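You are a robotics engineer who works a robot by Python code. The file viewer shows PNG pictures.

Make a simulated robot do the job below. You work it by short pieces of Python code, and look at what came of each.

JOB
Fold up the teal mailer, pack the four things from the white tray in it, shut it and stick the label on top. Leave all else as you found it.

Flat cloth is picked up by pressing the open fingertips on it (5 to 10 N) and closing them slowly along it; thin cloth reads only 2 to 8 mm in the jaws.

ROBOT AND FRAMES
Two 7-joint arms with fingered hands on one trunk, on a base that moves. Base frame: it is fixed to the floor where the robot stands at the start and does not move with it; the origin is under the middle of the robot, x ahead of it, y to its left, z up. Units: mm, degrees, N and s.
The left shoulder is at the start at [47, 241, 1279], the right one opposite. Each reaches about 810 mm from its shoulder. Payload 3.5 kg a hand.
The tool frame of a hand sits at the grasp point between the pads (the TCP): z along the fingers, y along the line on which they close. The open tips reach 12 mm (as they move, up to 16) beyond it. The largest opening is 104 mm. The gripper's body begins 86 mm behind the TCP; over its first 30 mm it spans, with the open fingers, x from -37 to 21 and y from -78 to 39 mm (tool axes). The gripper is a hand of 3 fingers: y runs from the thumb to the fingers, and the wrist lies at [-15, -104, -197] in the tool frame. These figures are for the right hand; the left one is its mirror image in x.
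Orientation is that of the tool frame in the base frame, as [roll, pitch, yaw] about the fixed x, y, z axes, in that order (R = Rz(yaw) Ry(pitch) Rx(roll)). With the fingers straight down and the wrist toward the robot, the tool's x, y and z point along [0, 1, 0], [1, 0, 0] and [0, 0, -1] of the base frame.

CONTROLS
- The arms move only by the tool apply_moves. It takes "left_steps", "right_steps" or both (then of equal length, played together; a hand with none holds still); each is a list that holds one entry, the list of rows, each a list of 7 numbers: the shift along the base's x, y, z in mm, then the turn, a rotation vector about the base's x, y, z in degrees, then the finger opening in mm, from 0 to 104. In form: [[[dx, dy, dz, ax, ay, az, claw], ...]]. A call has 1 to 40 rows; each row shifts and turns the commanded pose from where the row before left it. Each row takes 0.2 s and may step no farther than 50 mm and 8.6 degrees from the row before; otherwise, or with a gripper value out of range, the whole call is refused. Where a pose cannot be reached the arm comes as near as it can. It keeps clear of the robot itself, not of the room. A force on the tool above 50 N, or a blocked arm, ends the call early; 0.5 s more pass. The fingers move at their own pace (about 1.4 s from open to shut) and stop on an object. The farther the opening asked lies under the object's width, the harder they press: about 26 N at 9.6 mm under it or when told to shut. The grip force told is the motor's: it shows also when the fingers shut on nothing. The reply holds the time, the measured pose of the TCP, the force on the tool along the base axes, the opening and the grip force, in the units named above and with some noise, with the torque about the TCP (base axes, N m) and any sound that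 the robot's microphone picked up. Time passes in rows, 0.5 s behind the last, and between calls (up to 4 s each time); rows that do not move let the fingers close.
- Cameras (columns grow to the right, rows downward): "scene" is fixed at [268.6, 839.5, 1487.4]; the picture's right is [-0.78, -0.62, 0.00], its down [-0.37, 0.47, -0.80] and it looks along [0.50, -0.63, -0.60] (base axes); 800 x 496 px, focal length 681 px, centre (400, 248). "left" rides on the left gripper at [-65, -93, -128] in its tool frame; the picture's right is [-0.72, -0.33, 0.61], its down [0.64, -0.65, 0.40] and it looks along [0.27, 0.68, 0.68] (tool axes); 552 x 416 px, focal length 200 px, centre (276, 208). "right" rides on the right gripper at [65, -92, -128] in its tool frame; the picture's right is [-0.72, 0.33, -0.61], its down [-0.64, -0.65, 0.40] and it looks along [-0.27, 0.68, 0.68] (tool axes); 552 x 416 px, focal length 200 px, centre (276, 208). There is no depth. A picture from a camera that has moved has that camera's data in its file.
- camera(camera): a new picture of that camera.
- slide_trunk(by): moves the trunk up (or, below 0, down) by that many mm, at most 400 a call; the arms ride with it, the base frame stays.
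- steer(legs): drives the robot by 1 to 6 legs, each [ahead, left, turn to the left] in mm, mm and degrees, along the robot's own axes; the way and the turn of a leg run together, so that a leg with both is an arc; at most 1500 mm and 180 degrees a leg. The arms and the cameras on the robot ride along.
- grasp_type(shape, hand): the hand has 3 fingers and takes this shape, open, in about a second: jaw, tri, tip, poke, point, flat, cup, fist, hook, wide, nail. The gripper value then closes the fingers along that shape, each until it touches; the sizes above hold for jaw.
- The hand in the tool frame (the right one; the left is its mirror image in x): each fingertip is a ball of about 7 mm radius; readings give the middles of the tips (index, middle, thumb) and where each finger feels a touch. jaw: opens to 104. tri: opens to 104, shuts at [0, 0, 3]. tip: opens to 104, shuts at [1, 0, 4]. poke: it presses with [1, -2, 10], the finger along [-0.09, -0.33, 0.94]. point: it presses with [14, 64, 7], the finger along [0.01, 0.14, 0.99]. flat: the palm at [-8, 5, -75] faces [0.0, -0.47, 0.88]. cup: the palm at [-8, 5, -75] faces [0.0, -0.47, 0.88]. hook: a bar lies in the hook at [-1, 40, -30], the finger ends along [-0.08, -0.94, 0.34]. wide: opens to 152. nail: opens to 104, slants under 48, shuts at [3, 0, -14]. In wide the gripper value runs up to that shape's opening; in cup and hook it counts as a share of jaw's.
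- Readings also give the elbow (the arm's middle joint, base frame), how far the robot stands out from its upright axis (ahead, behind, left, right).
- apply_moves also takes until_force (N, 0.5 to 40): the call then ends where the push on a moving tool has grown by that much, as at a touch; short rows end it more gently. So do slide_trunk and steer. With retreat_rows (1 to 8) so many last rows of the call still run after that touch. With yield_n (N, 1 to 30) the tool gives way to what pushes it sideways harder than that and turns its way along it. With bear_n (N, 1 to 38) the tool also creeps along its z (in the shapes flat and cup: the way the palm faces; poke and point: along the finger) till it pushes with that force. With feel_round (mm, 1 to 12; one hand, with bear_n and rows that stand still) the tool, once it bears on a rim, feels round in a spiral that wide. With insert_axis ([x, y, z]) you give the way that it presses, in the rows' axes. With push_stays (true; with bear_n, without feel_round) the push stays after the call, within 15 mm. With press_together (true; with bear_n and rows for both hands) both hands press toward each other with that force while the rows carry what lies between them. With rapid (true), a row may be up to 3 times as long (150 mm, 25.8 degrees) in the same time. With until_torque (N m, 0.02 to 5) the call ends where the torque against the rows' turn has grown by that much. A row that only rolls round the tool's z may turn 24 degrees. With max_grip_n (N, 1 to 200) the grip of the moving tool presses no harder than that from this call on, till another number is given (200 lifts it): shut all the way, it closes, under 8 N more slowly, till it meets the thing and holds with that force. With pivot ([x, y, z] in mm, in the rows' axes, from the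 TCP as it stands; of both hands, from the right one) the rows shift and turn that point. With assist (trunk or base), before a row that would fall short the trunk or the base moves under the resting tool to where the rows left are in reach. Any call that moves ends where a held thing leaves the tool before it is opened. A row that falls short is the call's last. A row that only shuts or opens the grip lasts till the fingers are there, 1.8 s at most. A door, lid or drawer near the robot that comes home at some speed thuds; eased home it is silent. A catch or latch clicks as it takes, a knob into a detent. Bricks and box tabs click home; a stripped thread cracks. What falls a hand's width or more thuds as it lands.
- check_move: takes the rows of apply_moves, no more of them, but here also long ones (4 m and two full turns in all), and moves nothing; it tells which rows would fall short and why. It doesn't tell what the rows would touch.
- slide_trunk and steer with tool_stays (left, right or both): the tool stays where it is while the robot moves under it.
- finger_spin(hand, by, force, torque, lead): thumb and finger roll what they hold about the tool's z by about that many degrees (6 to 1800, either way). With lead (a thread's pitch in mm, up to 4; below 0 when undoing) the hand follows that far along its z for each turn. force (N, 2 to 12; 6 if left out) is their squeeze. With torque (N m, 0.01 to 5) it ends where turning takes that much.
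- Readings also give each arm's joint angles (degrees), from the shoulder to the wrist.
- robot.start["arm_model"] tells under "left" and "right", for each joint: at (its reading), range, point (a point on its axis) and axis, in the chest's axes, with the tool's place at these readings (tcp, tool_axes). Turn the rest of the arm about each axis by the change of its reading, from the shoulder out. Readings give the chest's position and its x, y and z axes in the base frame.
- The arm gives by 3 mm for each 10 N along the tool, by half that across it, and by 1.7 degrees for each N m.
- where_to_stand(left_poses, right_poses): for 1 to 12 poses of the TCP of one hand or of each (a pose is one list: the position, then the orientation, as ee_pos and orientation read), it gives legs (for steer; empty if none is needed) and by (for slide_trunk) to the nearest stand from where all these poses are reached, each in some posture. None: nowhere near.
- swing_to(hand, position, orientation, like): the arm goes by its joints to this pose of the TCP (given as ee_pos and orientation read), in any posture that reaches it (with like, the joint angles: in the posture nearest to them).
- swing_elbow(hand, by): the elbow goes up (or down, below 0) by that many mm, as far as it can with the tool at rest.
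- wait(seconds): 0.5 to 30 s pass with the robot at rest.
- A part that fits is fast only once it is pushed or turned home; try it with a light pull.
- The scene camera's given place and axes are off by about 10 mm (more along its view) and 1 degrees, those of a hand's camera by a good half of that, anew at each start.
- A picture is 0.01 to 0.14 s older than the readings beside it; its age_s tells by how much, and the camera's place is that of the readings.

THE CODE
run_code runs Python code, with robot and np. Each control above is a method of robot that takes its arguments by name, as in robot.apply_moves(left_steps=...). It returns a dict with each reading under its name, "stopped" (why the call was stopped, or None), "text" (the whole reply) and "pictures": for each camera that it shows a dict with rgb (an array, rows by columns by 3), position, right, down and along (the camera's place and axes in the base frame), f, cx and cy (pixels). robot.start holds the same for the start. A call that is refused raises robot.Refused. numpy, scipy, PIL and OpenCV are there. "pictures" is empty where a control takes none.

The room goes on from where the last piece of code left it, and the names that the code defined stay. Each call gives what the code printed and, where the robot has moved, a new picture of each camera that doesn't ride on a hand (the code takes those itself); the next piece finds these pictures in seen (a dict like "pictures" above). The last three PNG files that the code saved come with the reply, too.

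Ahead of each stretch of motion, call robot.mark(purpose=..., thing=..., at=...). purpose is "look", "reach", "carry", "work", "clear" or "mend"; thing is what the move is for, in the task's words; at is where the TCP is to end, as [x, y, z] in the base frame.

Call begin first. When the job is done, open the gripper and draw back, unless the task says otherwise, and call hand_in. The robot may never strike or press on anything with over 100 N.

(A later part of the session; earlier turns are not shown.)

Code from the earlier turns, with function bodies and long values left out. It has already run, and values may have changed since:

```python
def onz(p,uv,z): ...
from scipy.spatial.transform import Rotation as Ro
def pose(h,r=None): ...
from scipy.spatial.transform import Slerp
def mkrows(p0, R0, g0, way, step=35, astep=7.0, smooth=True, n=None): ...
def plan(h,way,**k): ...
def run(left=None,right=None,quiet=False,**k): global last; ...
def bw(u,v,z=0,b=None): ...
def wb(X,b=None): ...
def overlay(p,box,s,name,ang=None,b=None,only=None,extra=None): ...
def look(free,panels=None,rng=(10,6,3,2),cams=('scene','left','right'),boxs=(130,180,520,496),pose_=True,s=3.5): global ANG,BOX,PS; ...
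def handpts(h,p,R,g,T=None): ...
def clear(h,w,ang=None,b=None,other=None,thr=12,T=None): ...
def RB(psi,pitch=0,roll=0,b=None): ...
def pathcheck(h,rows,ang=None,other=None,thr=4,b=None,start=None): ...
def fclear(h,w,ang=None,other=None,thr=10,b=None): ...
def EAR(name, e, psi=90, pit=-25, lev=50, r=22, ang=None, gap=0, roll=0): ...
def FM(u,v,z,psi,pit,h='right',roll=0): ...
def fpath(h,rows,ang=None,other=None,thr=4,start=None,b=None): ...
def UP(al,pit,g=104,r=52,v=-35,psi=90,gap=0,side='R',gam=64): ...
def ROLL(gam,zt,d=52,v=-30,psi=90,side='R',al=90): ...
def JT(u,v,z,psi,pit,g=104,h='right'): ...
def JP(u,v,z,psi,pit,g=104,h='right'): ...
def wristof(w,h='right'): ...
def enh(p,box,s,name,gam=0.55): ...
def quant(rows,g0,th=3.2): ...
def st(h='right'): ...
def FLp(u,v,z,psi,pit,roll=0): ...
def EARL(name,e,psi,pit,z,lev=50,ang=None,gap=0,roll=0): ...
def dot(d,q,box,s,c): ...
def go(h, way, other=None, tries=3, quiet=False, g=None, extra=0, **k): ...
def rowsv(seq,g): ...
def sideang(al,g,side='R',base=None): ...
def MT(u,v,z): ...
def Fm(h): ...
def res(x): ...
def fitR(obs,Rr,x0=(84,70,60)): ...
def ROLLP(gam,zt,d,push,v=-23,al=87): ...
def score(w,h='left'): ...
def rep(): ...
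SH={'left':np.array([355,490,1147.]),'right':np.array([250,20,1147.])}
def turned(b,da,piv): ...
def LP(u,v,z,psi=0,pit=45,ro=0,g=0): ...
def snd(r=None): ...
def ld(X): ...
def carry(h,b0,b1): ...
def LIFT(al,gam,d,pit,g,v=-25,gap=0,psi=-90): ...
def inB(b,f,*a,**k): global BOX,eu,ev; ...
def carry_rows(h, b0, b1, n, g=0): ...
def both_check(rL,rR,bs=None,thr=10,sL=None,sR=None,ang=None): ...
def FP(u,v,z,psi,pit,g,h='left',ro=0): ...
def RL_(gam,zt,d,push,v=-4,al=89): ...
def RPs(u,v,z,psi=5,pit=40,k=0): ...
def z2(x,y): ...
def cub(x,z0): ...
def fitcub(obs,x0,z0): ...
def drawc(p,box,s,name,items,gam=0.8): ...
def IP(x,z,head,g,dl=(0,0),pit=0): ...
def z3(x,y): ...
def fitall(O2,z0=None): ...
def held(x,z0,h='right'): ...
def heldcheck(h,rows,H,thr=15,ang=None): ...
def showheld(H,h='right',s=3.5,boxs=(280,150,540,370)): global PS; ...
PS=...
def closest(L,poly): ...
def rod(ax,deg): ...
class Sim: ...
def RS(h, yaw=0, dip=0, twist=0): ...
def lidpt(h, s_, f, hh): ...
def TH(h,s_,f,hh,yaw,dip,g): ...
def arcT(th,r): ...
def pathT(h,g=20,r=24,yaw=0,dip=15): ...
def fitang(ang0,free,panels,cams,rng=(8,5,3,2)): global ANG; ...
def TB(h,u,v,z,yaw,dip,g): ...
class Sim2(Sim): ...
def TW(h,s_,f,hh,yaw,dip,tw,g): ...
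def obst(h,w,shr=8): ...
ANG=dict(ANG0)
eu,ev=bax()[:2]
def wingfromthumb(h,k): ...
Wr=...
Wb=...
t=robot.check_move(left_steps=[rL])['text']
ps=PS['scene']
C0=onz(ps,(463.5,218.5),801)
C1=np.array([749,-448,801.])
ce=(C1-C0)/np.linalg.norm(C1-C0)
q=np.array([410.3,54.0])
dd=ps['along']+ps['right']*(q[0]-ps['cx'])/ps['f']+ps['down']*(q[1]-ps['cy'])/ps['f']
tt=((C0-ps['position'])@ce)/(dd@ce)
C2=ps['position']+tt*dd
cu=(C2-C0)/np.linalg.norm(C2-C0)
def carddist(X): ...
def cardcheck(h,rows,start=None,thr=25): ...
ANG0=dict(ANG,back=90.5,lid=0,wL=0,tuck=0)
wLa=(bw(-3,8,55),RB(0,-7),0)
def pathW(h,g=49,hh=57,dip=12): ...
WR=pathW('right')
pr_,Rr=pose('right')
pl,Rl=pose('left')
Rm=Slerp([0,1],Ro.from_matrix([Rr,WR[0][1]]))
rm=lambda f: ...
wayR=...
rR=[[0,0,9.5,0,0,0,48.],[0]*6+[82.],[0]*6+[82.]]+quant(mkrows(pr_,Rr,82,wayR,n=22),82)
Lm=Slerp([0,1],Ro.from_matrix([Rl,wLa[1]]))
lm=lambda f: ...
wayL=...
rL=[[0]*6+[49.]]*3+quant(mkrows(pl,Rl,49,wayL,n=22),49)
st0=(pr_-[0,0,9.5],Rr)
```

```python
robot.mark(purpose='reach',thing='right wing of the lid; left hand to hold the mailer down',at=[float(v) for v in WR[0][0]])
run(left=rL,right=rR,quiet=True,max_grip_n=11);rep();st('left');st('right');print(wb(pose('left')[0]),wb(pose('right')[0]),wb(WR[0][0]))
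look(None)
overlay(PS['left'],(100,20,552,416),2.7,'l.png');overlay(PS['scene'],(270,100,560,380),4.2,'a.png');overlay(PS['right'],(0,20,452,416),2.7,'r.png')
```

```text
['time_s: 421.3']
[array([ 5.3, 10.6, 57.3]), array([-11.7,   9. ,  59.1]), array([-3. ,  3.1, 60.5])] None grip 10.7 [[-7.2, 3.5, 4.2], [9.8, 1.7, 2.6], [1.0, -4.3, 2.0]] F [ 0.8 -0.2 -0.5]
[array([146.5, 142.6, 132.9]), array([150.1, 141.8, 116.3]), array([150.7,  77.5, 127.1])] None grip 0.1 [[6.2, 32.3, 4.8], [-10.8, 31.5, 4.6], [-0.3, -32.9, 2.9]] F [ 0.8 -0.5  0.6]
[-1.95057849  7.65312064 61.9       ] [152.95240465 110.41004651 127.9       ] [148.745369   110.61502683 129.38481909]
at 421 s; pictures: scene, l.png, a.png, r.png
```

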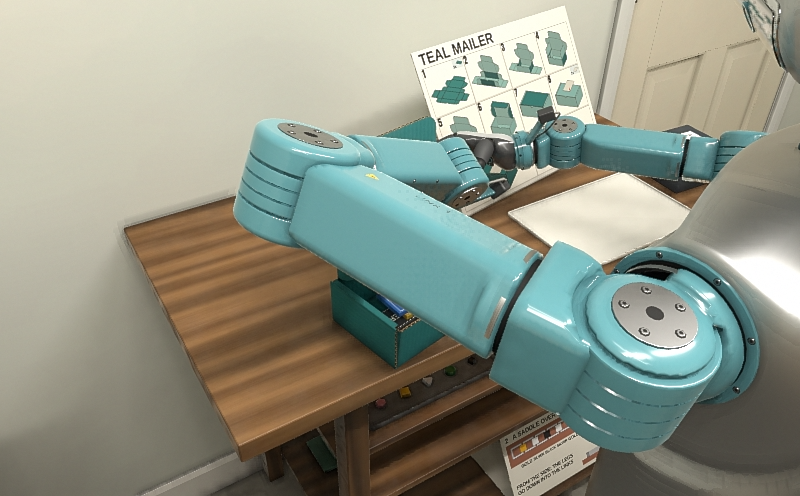

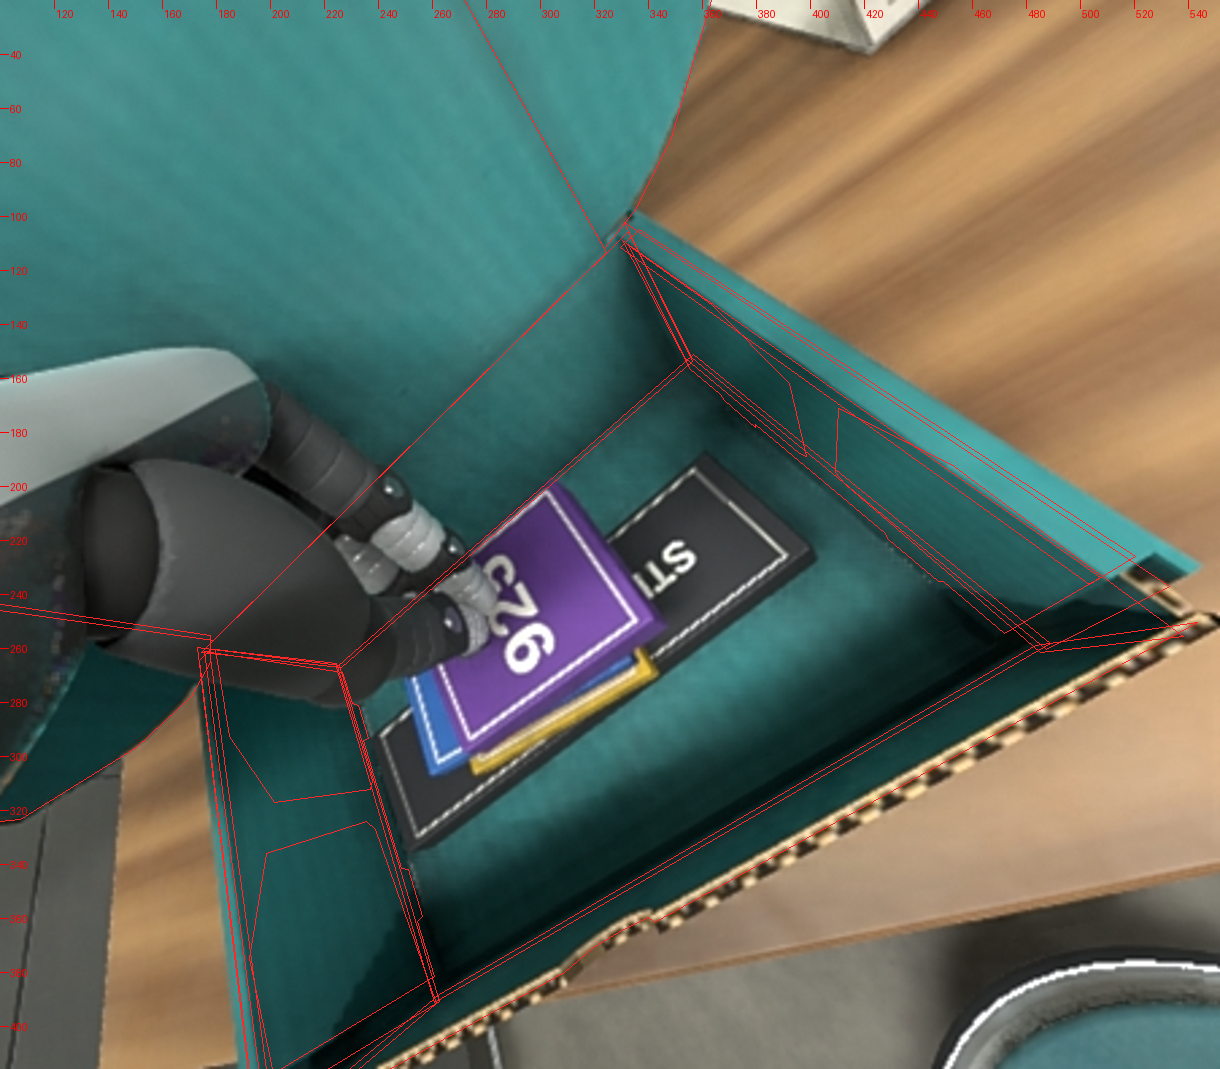

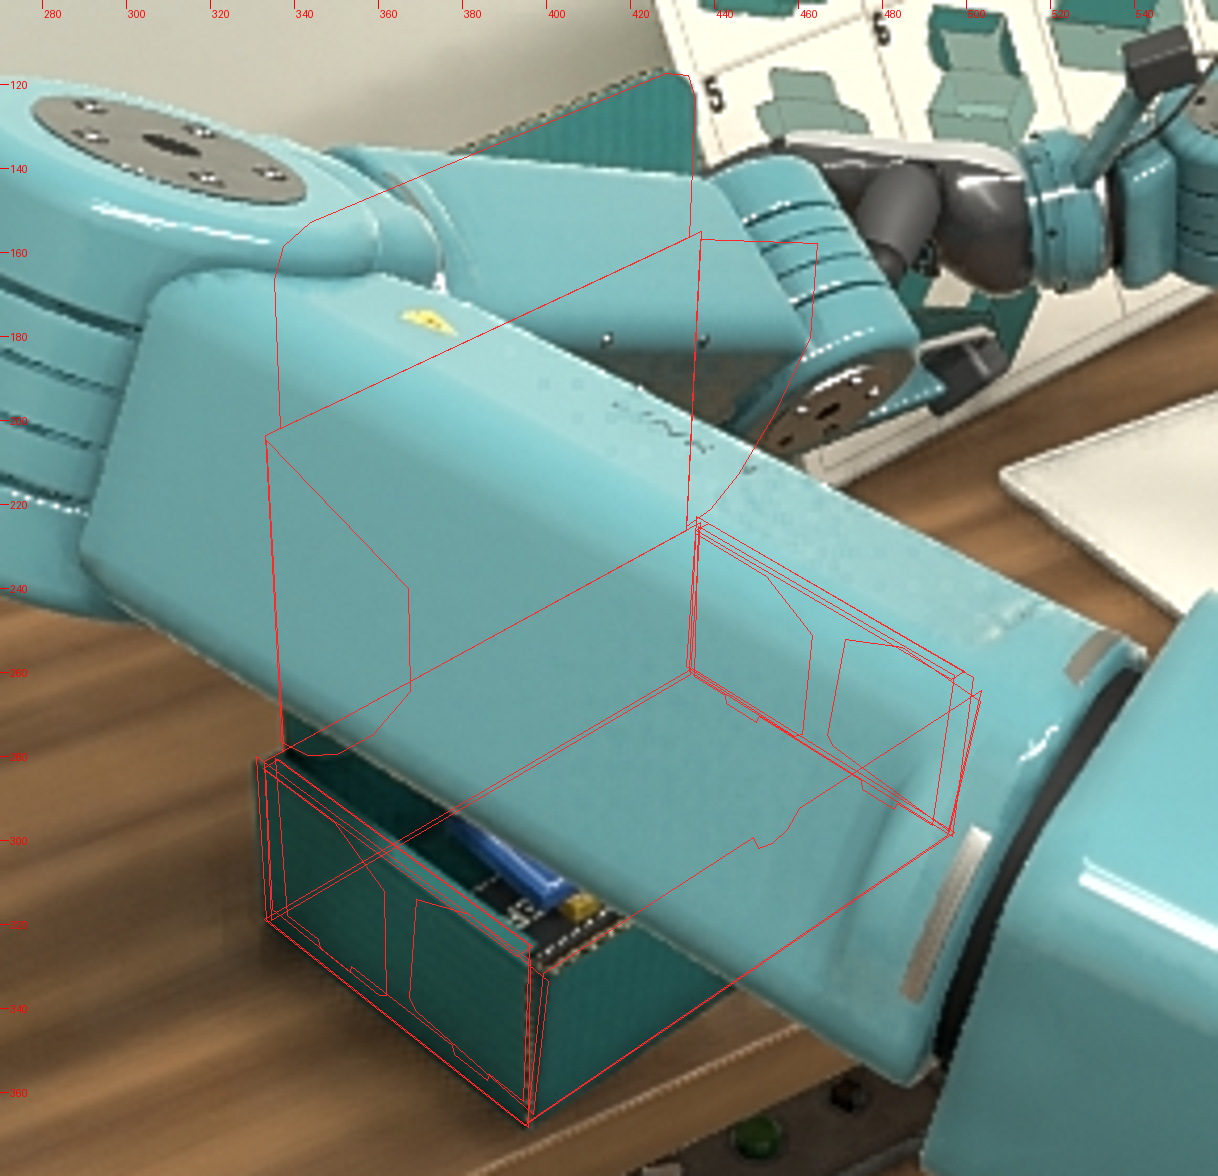

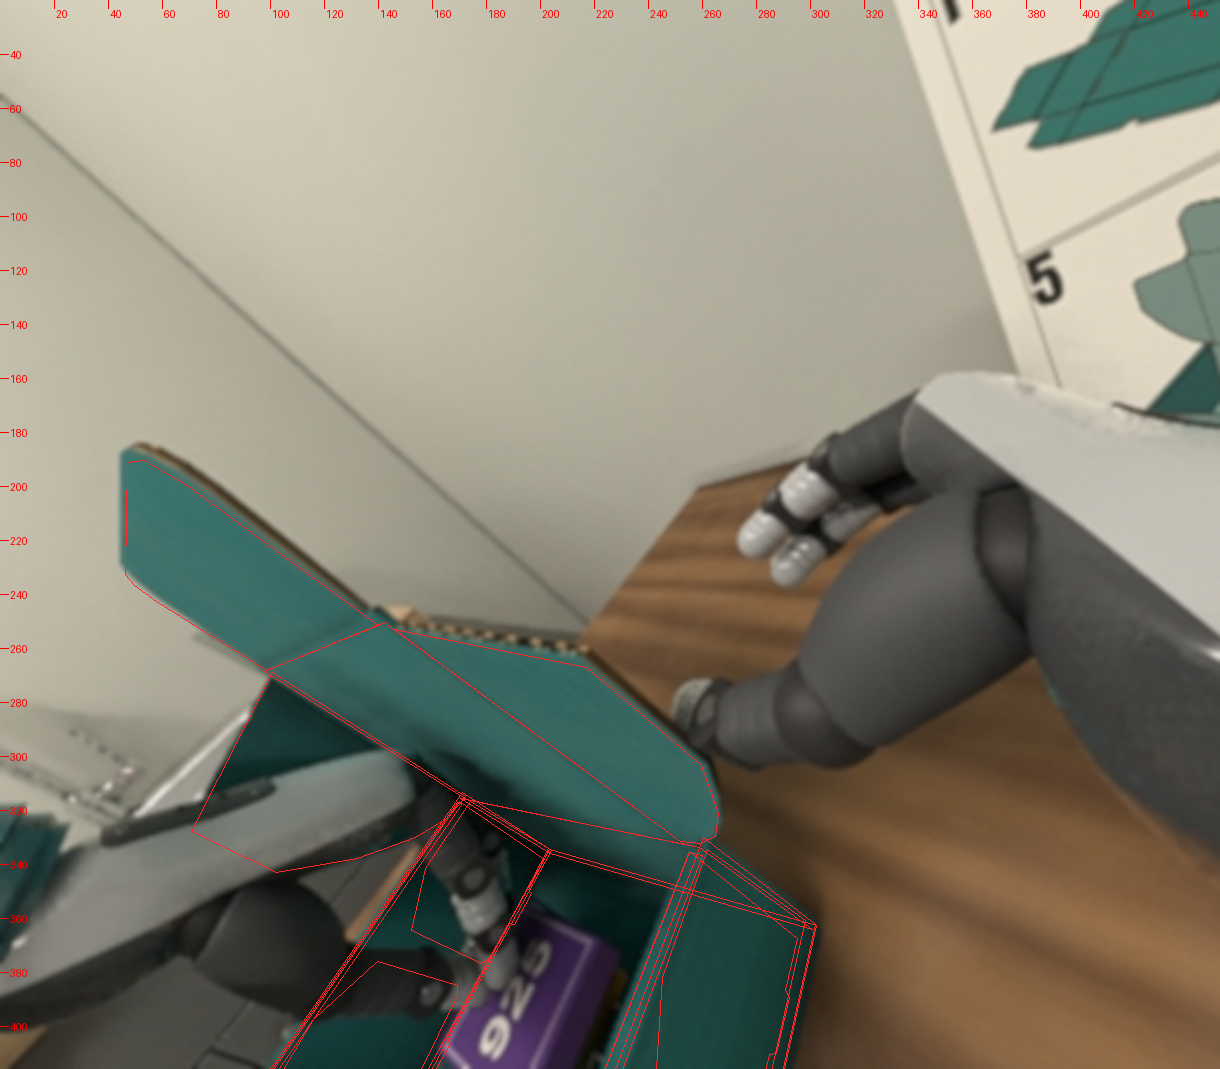

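```python
robot.mark(purpose='work',thing='hold the mailer down by its contents',at=[float(v) for v in bw(-3,8,53)])
run(left=[[0]*7]*5,quiet=True,bear_n=16,push_stays=True,insert_axis=[0,0,-1]);rep();st('left');st('right');print(wb(pose('left')[0]),wb(pose('right')[0]),wb(WR[0][0]))
print(np.round(Ro.from_matrix(WR[0][1]@pose('right')[1].T).as_rotvec(degrees=True),1))
look(None)
fitang({},['lid','wR'],['lid','wR','tuck'],('left','right'),rng=(4,3,2))
overlay(PS['left'],(100,20,552,416),2.7,'l.png');overlay(PS['right'],(0,120,352,416),3.4,'r.png')
```

```text
['time_s: 422.4']
[array([ 4.4, 10.3, 53. ]), array([-11.1,  11.8,  53.9]), array([-2.6,  5.4, 55.2])] [[-2.0, 2.1, 8.4], None, None] grip 11.4 [[-5.7, 0.4, 3.7], [9.8, 1.7, 2.6], [1.3, -4.8, 2.1]] F [-2.   2.2 16.5]
[array([146.9, 142.6, 132.8]), array([150.5, 141.8, 116.2]), array([151.1,  77.4, 127. ])] None grip 0.0 [[6.2, 32.3, 4.8], [-10.8, 31.5, 4.6], [-0.3, -32.9, 2.9]] F [0.5 0.3 0. ]
[-1.31890028 10.36623373 56.7       ] [153.3623768  110.36619634 127.8       ] [148.745369   110.61502683 129.38481909]
[-0.4 -0.1 -0.9]
edgefit [733.5 223.5 803.3] -7.93 {'lid': np.float64(-1.0), 'wR': np.float64(-1.7)} n [3, 66] med 0.93
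at 422 s; pictures: scene, a.png, l.png, r.png
```

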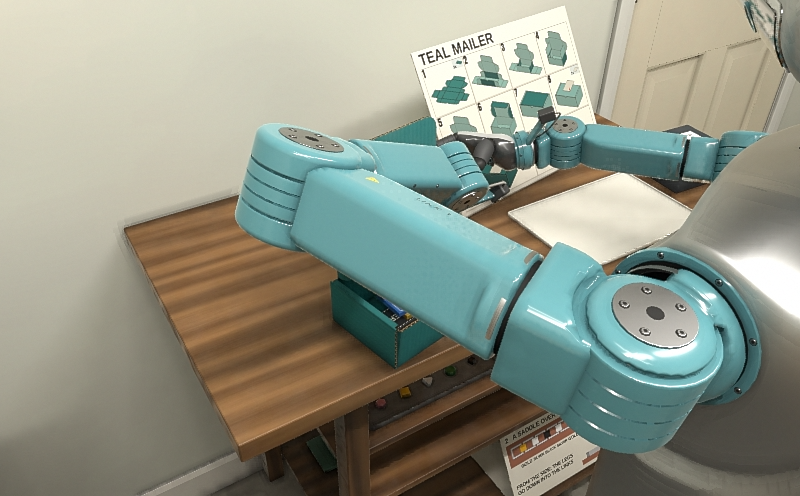

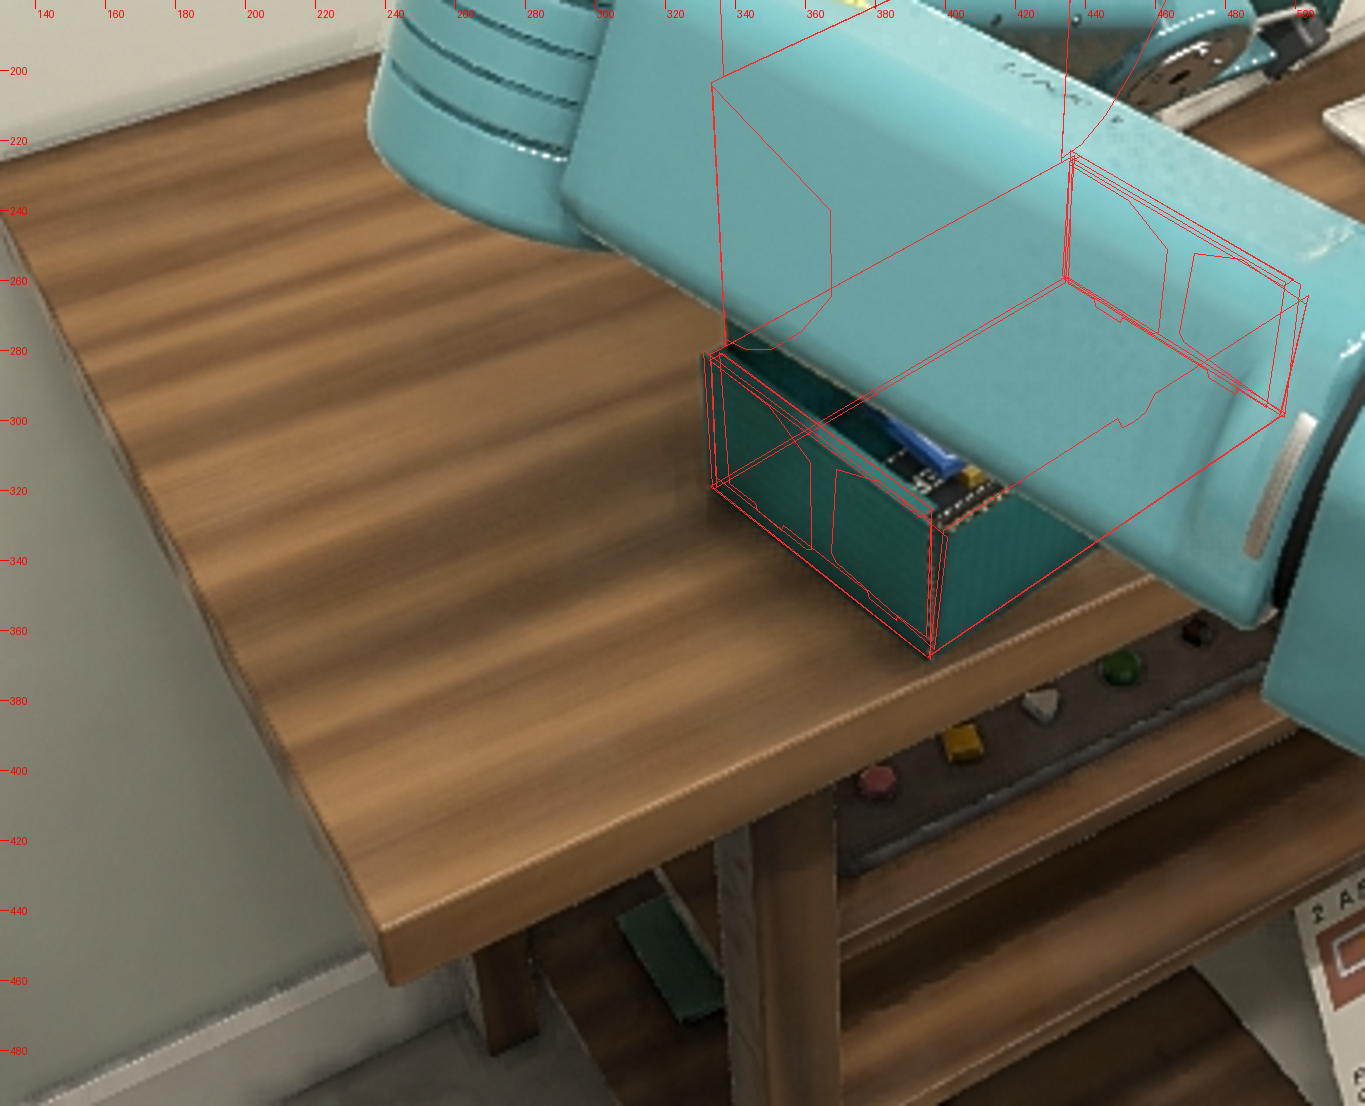

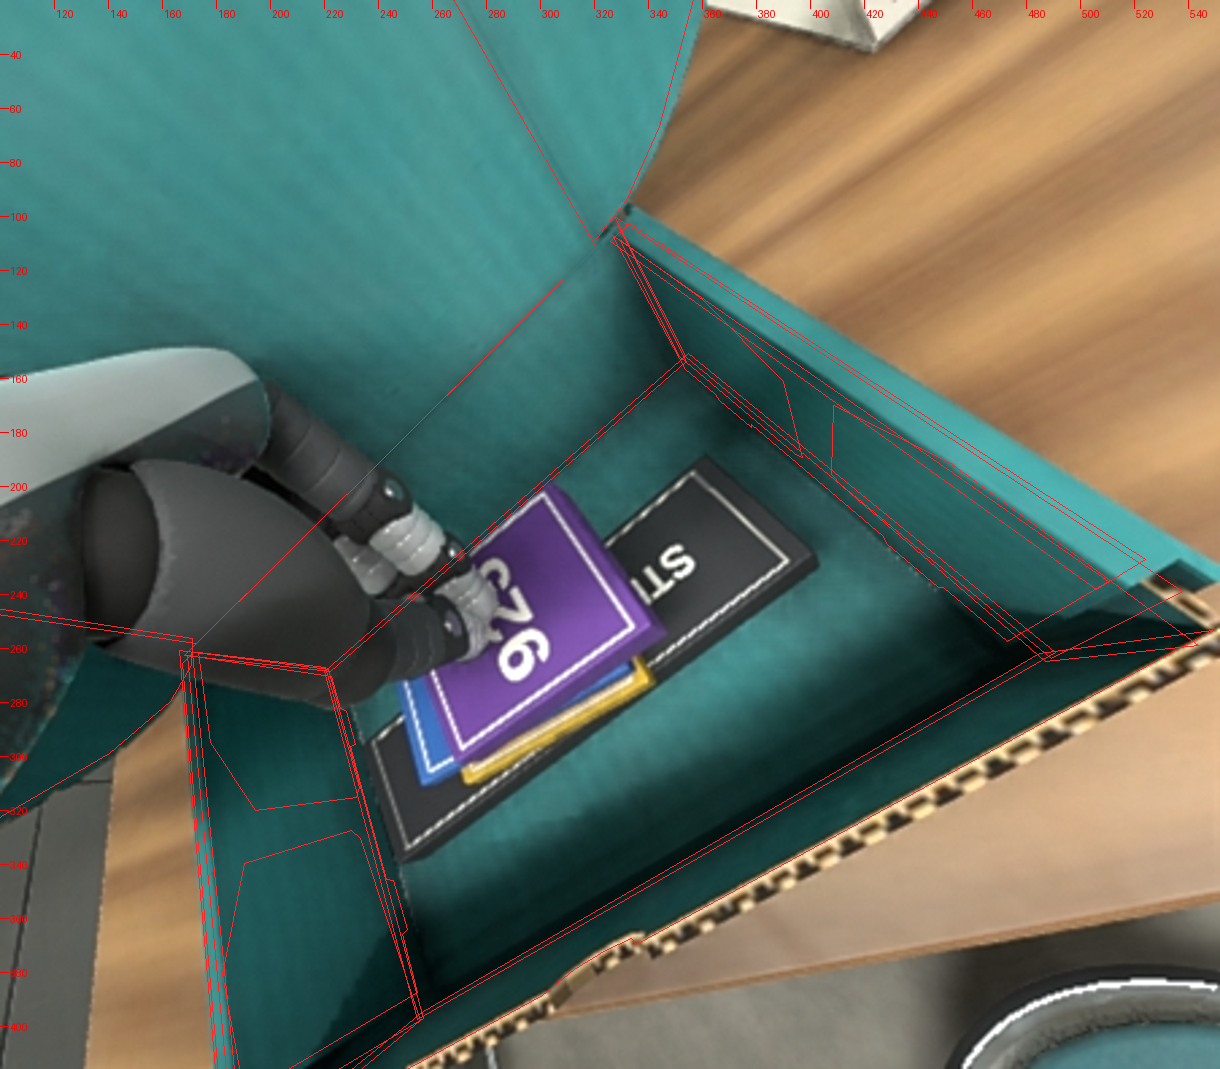

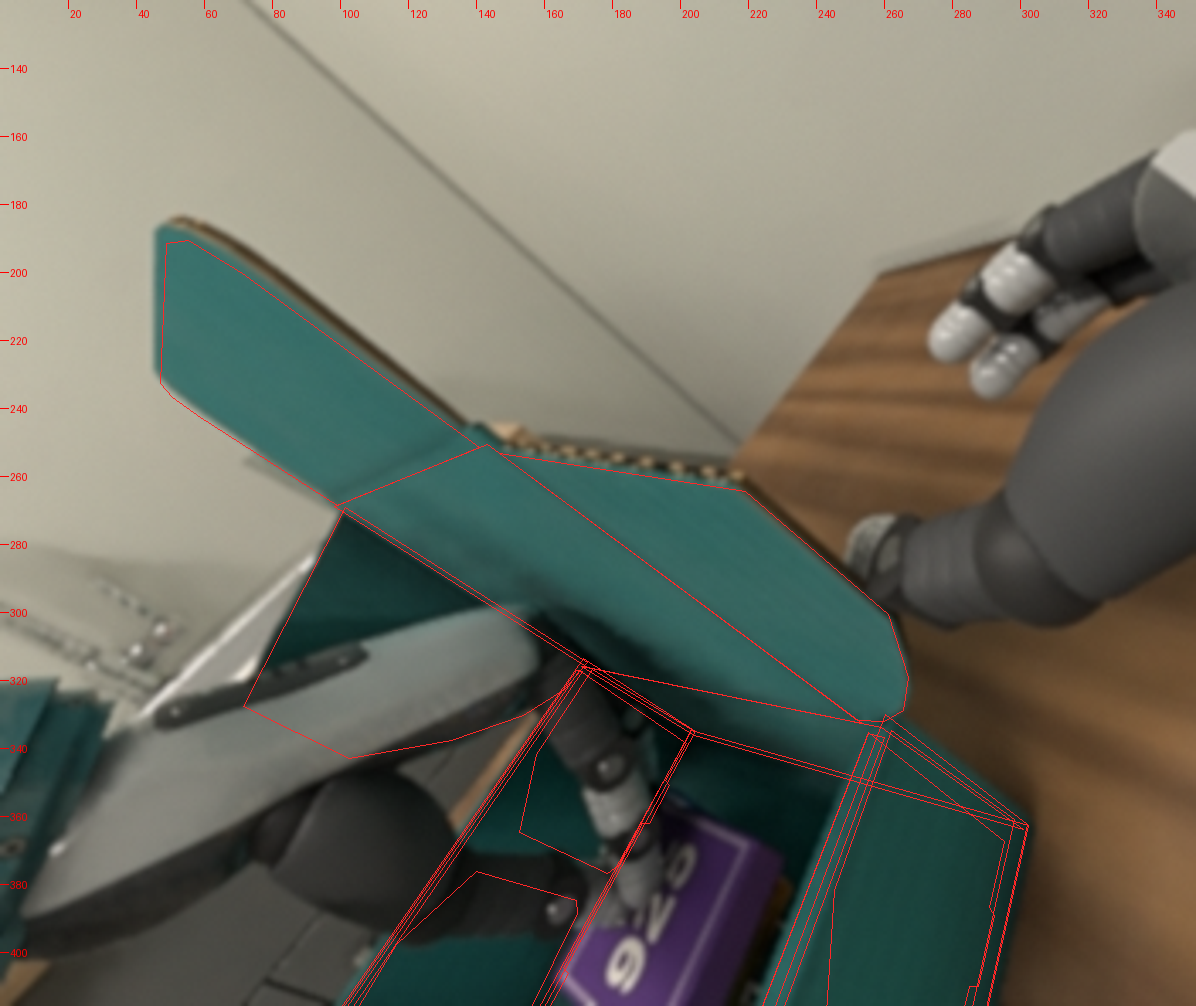

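```python
WR=[(w[0]+1.5*eu,w[1],w[2]) for w in pathW('right')]
robot.mark(purpose='work',thing='fold the right wing of the lid',at=[float(v) for v in WR[-1][0]])
rR=plan('right',WR[1:6],step=13);print(len(rR))
run(right=rR,quiet=True);rep();st('right');st('left')
look(None)
fitang(dict(wR=86,lid=0),['lid','wR'],['lid','wR','tuck'],('right','left'),rng=(10,6,3,2))
print(wingfromthumb('right','wR'))
overlay(PS['left'],(100,0,552,416),2.5,'l.png');overlay(PS['right'],(0,20,452,416),2.7,'r.png')
```

```text
7
['time_s: 425.0']
[array([102.6,  77.8, 134.8]), array([106.4,  76.9, 118.2]), array([105.1,  11.5, 129.3])] [None, None, [3.1, -38.0, 11.8]] grip 0.0 [[6.2, 32.3, 4.8], [-10.8, 31.5, 4.6], [0.2, -34.0, 3.7]] F [ 1.5 -0.4  0.7]
[array([ 4.7, 10.5, 52.8]), array([-10.8,  11.9,  53.7]), array([-2.3,  5.5, 55. ])] [[-3.5, 0.3, 8.5], None, None] grip 11.3 [[-5.7, 0.4, 3.7], [9.8, 1.7, 2.6], [1.3, -4.8, 2.1]] F [-1.3  1.6 16.7]
edgefit [733.5 223.5 803.3] -7.93 {'lid': np.float64(-0.1), 'wR': np.float64(93.8)} n [84, 10] med 0.51
(np.float64(0.007782305847584325), np.float64(90.5), array([151., 198., -10.]))
at 425 s; pictures: scene, a.png, l.png, r.png
```

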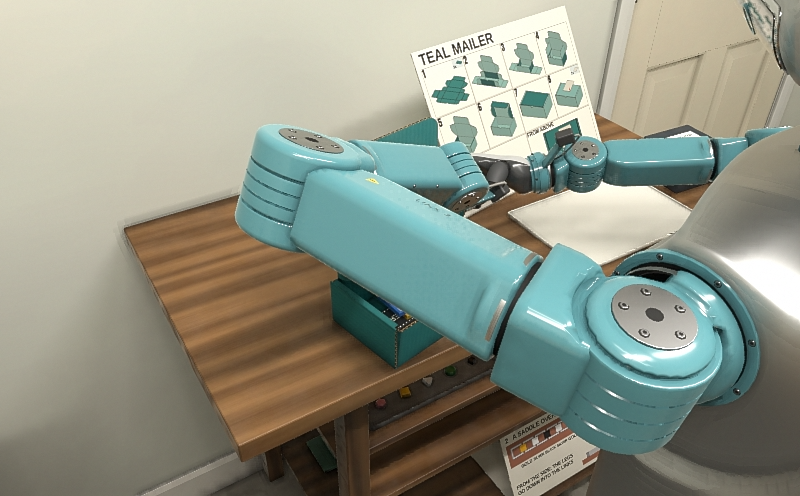

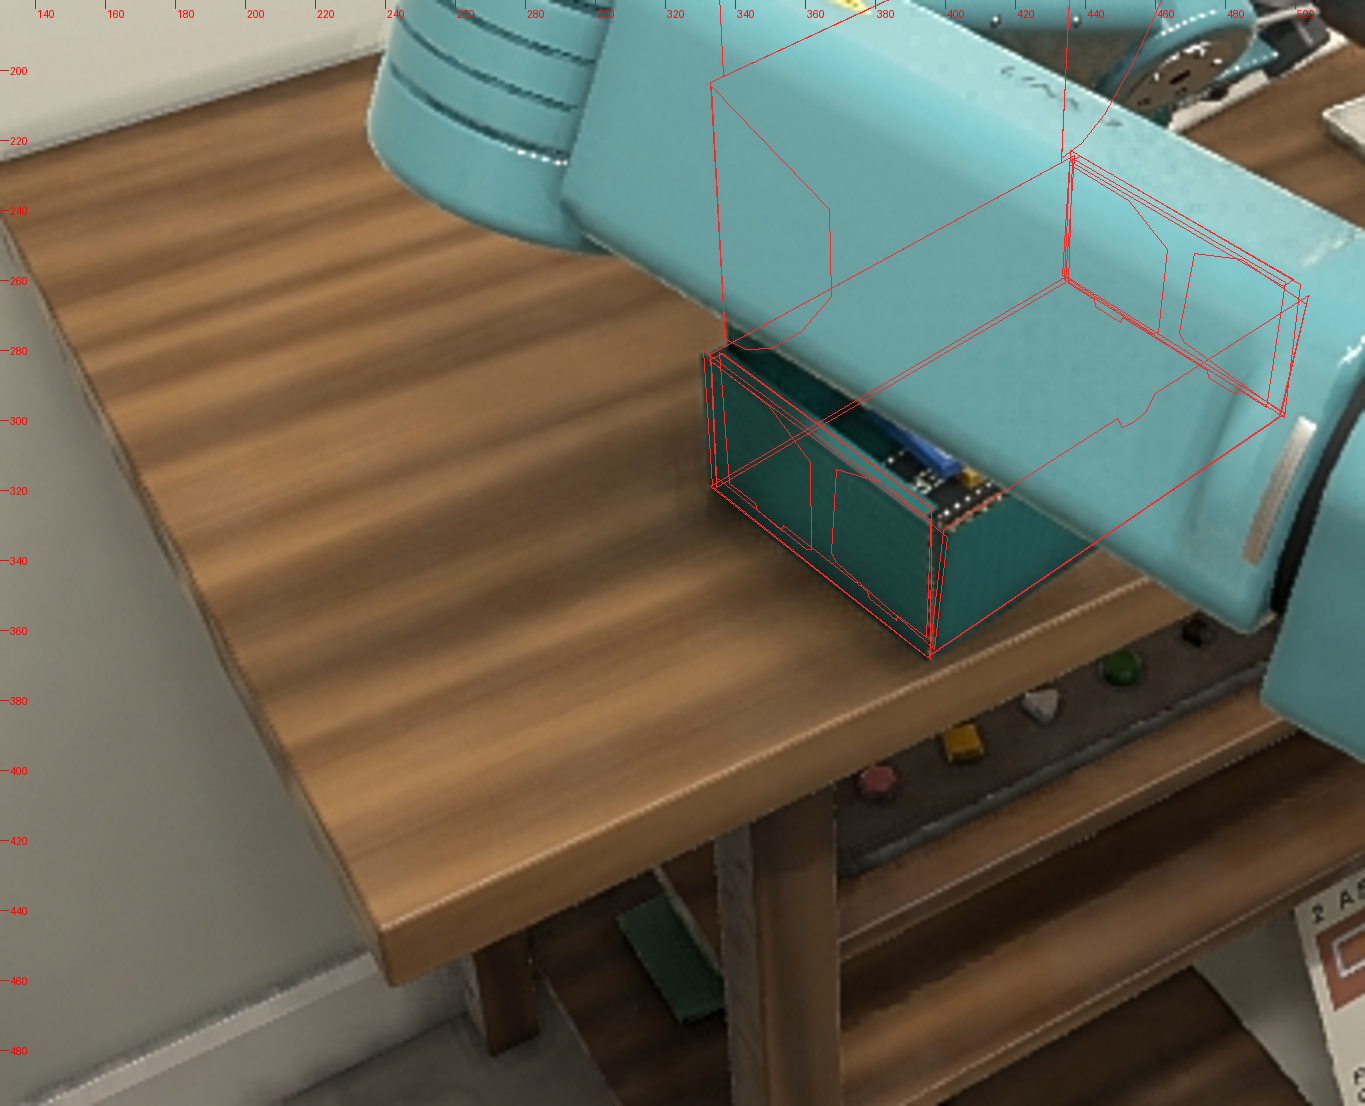

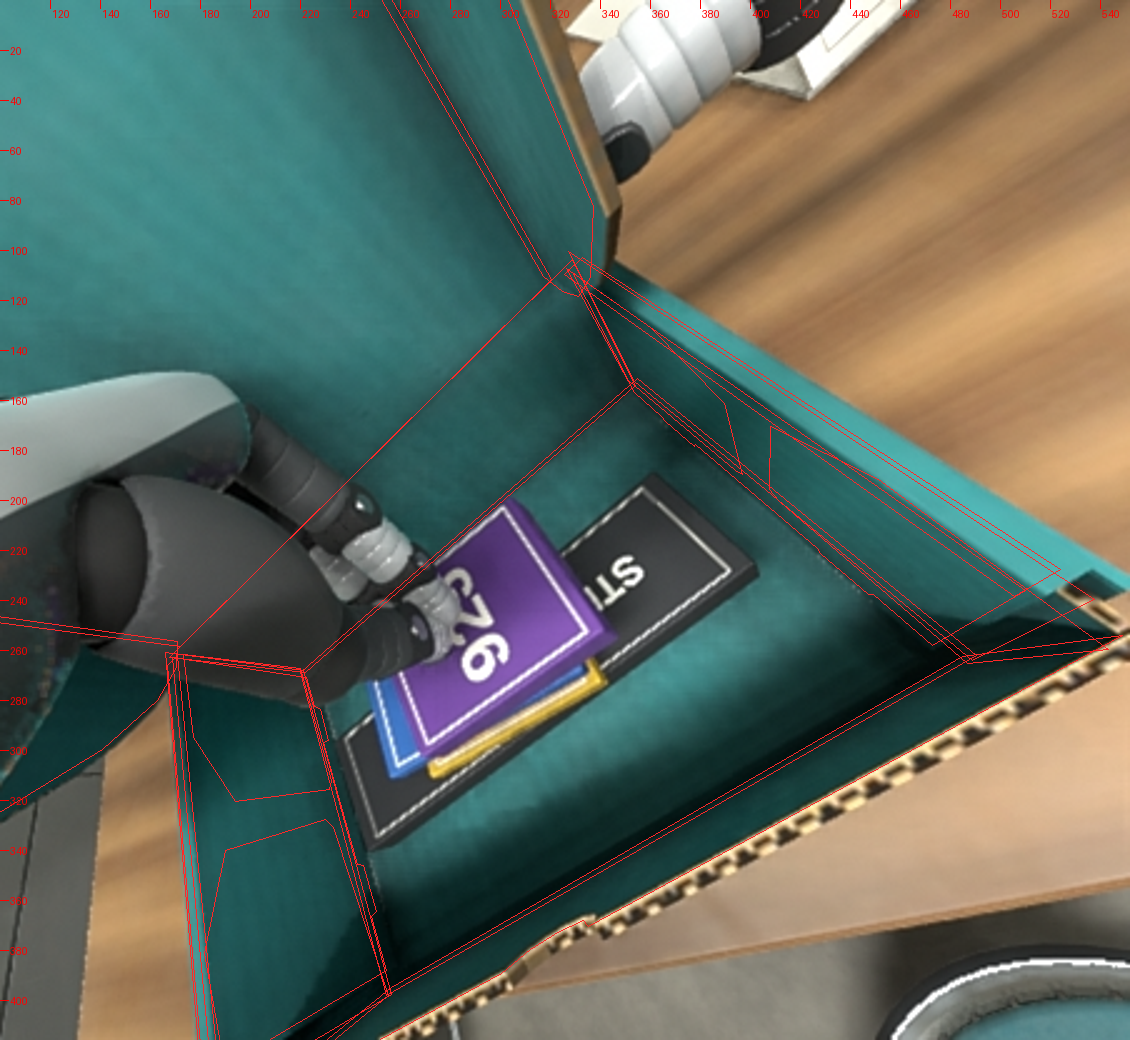

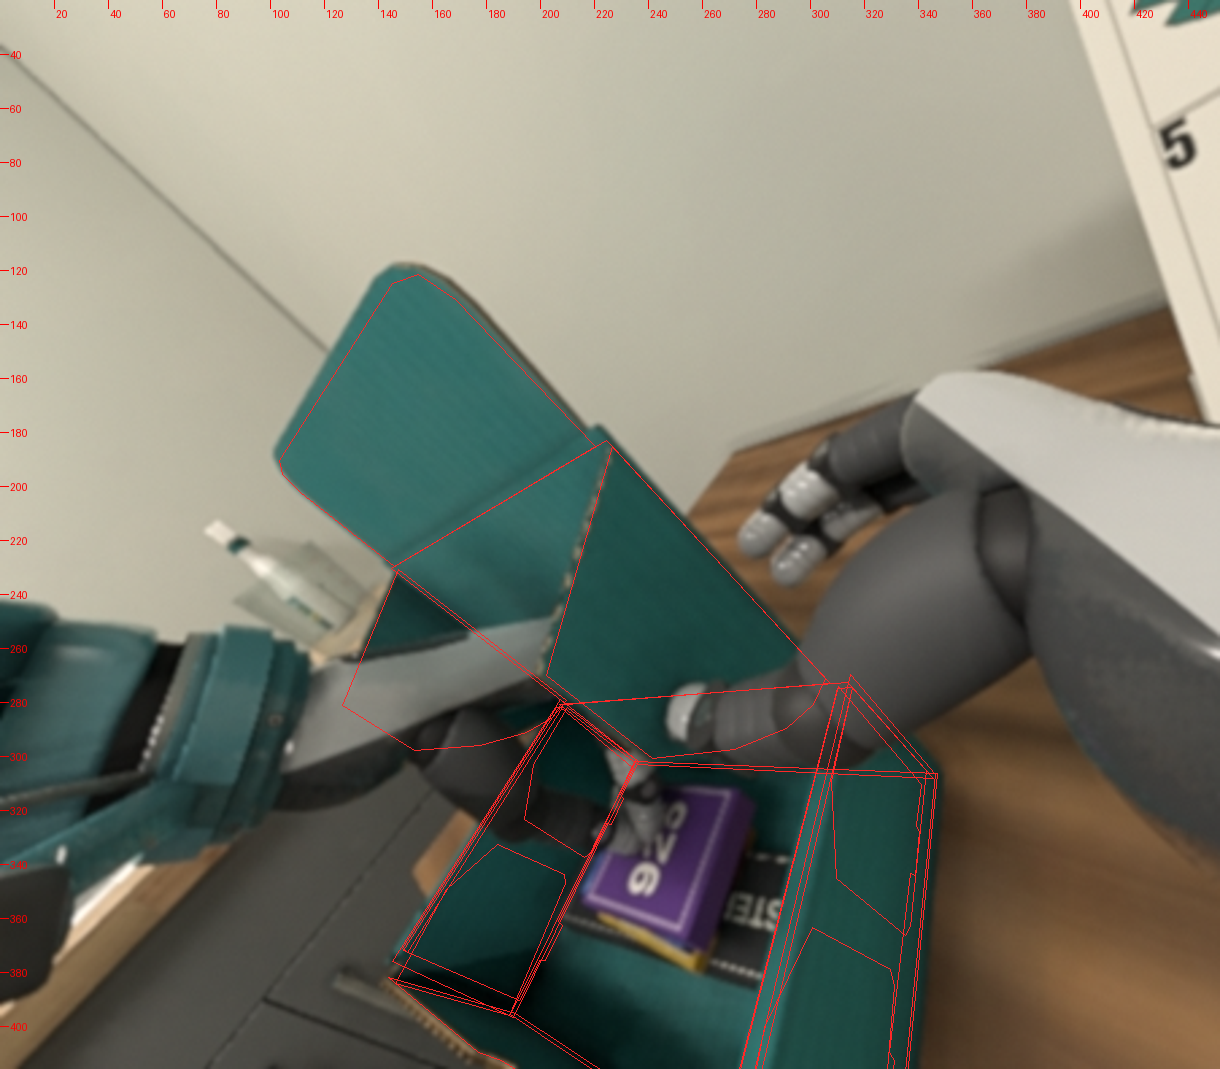

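```python
rR=plan('right',WR[6:],step=13,astep=7.2)+[[0]*6+[49.]];print(len(rR))
print(clear('right',WR[-1],dict(ANG0,wR=-179),other=(*pose('left'),0),thr=20))
run(right=rR,quiet=True);rep();st('right');st('left')
look(None)
fitang(dict(wR=170,lid=0),['lid','tuck'],['lid','wL','tuck'],('right',),rng=(8,5,3,2))
print(wingfromthumb('right','wR'));ANG['wR']=wingfromthumb('right','wR')[1]
overlay(PS['left'],(100,0,452,216),3.3,'l.png');overlay(PS['right'],(100,20,452,416),3,'r.png')
```

```text
12
lid/index:-4+indexP:-1+middle:11+middleP:14+palm:16+thumb:6+thumbP:6 wR/index:5+indexP:1+middle:12+middleP:14+palm:16+thumb:6+thumbP:6 tuck/index:-2+indexP:-3+middle:15+middleP:15
['time_s: 427.9']
[array([ 45.2,  68.3, 186.5]), array([ 45.7,  84. , 181. ]), array([ 55.2,  47.4, 125.8])] [[16.2, 32.9, -51.1], None, [-3.4, -32.5, 4.2]] grip 0.1 [[5.9, 30.7, 4.4], [-10.8, 31.5, 4.6], [2.2, -34.1, 2.6]] F [ 3.4 -1.8 -0.6]
[array([ 6.2, 10.5, 52.1]), array([-9.3, 11.9, 53. ]), array([ 0.2,  5.6, 53. ])] [[-3.4, 1.0, 8.1], None, None] grip 11.2 [[-5.7, 0.4, 3.7], [9.8, 1.7, 2.6], [0.3, -4.6, 3.4]] F [-0.3  1.  16.2]
edgefit [733.5 223.5 803.3] -7.93 {'lid': np.float64(-0.2), 'tuck': np.float64(5.6)} n [66] med 0.46
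(np.float64(0.1575847823042995), np.float64(168.0), array([142., 194., -10.]))
at 428 s; pictures: scene, a.png, l.png, r.png
```

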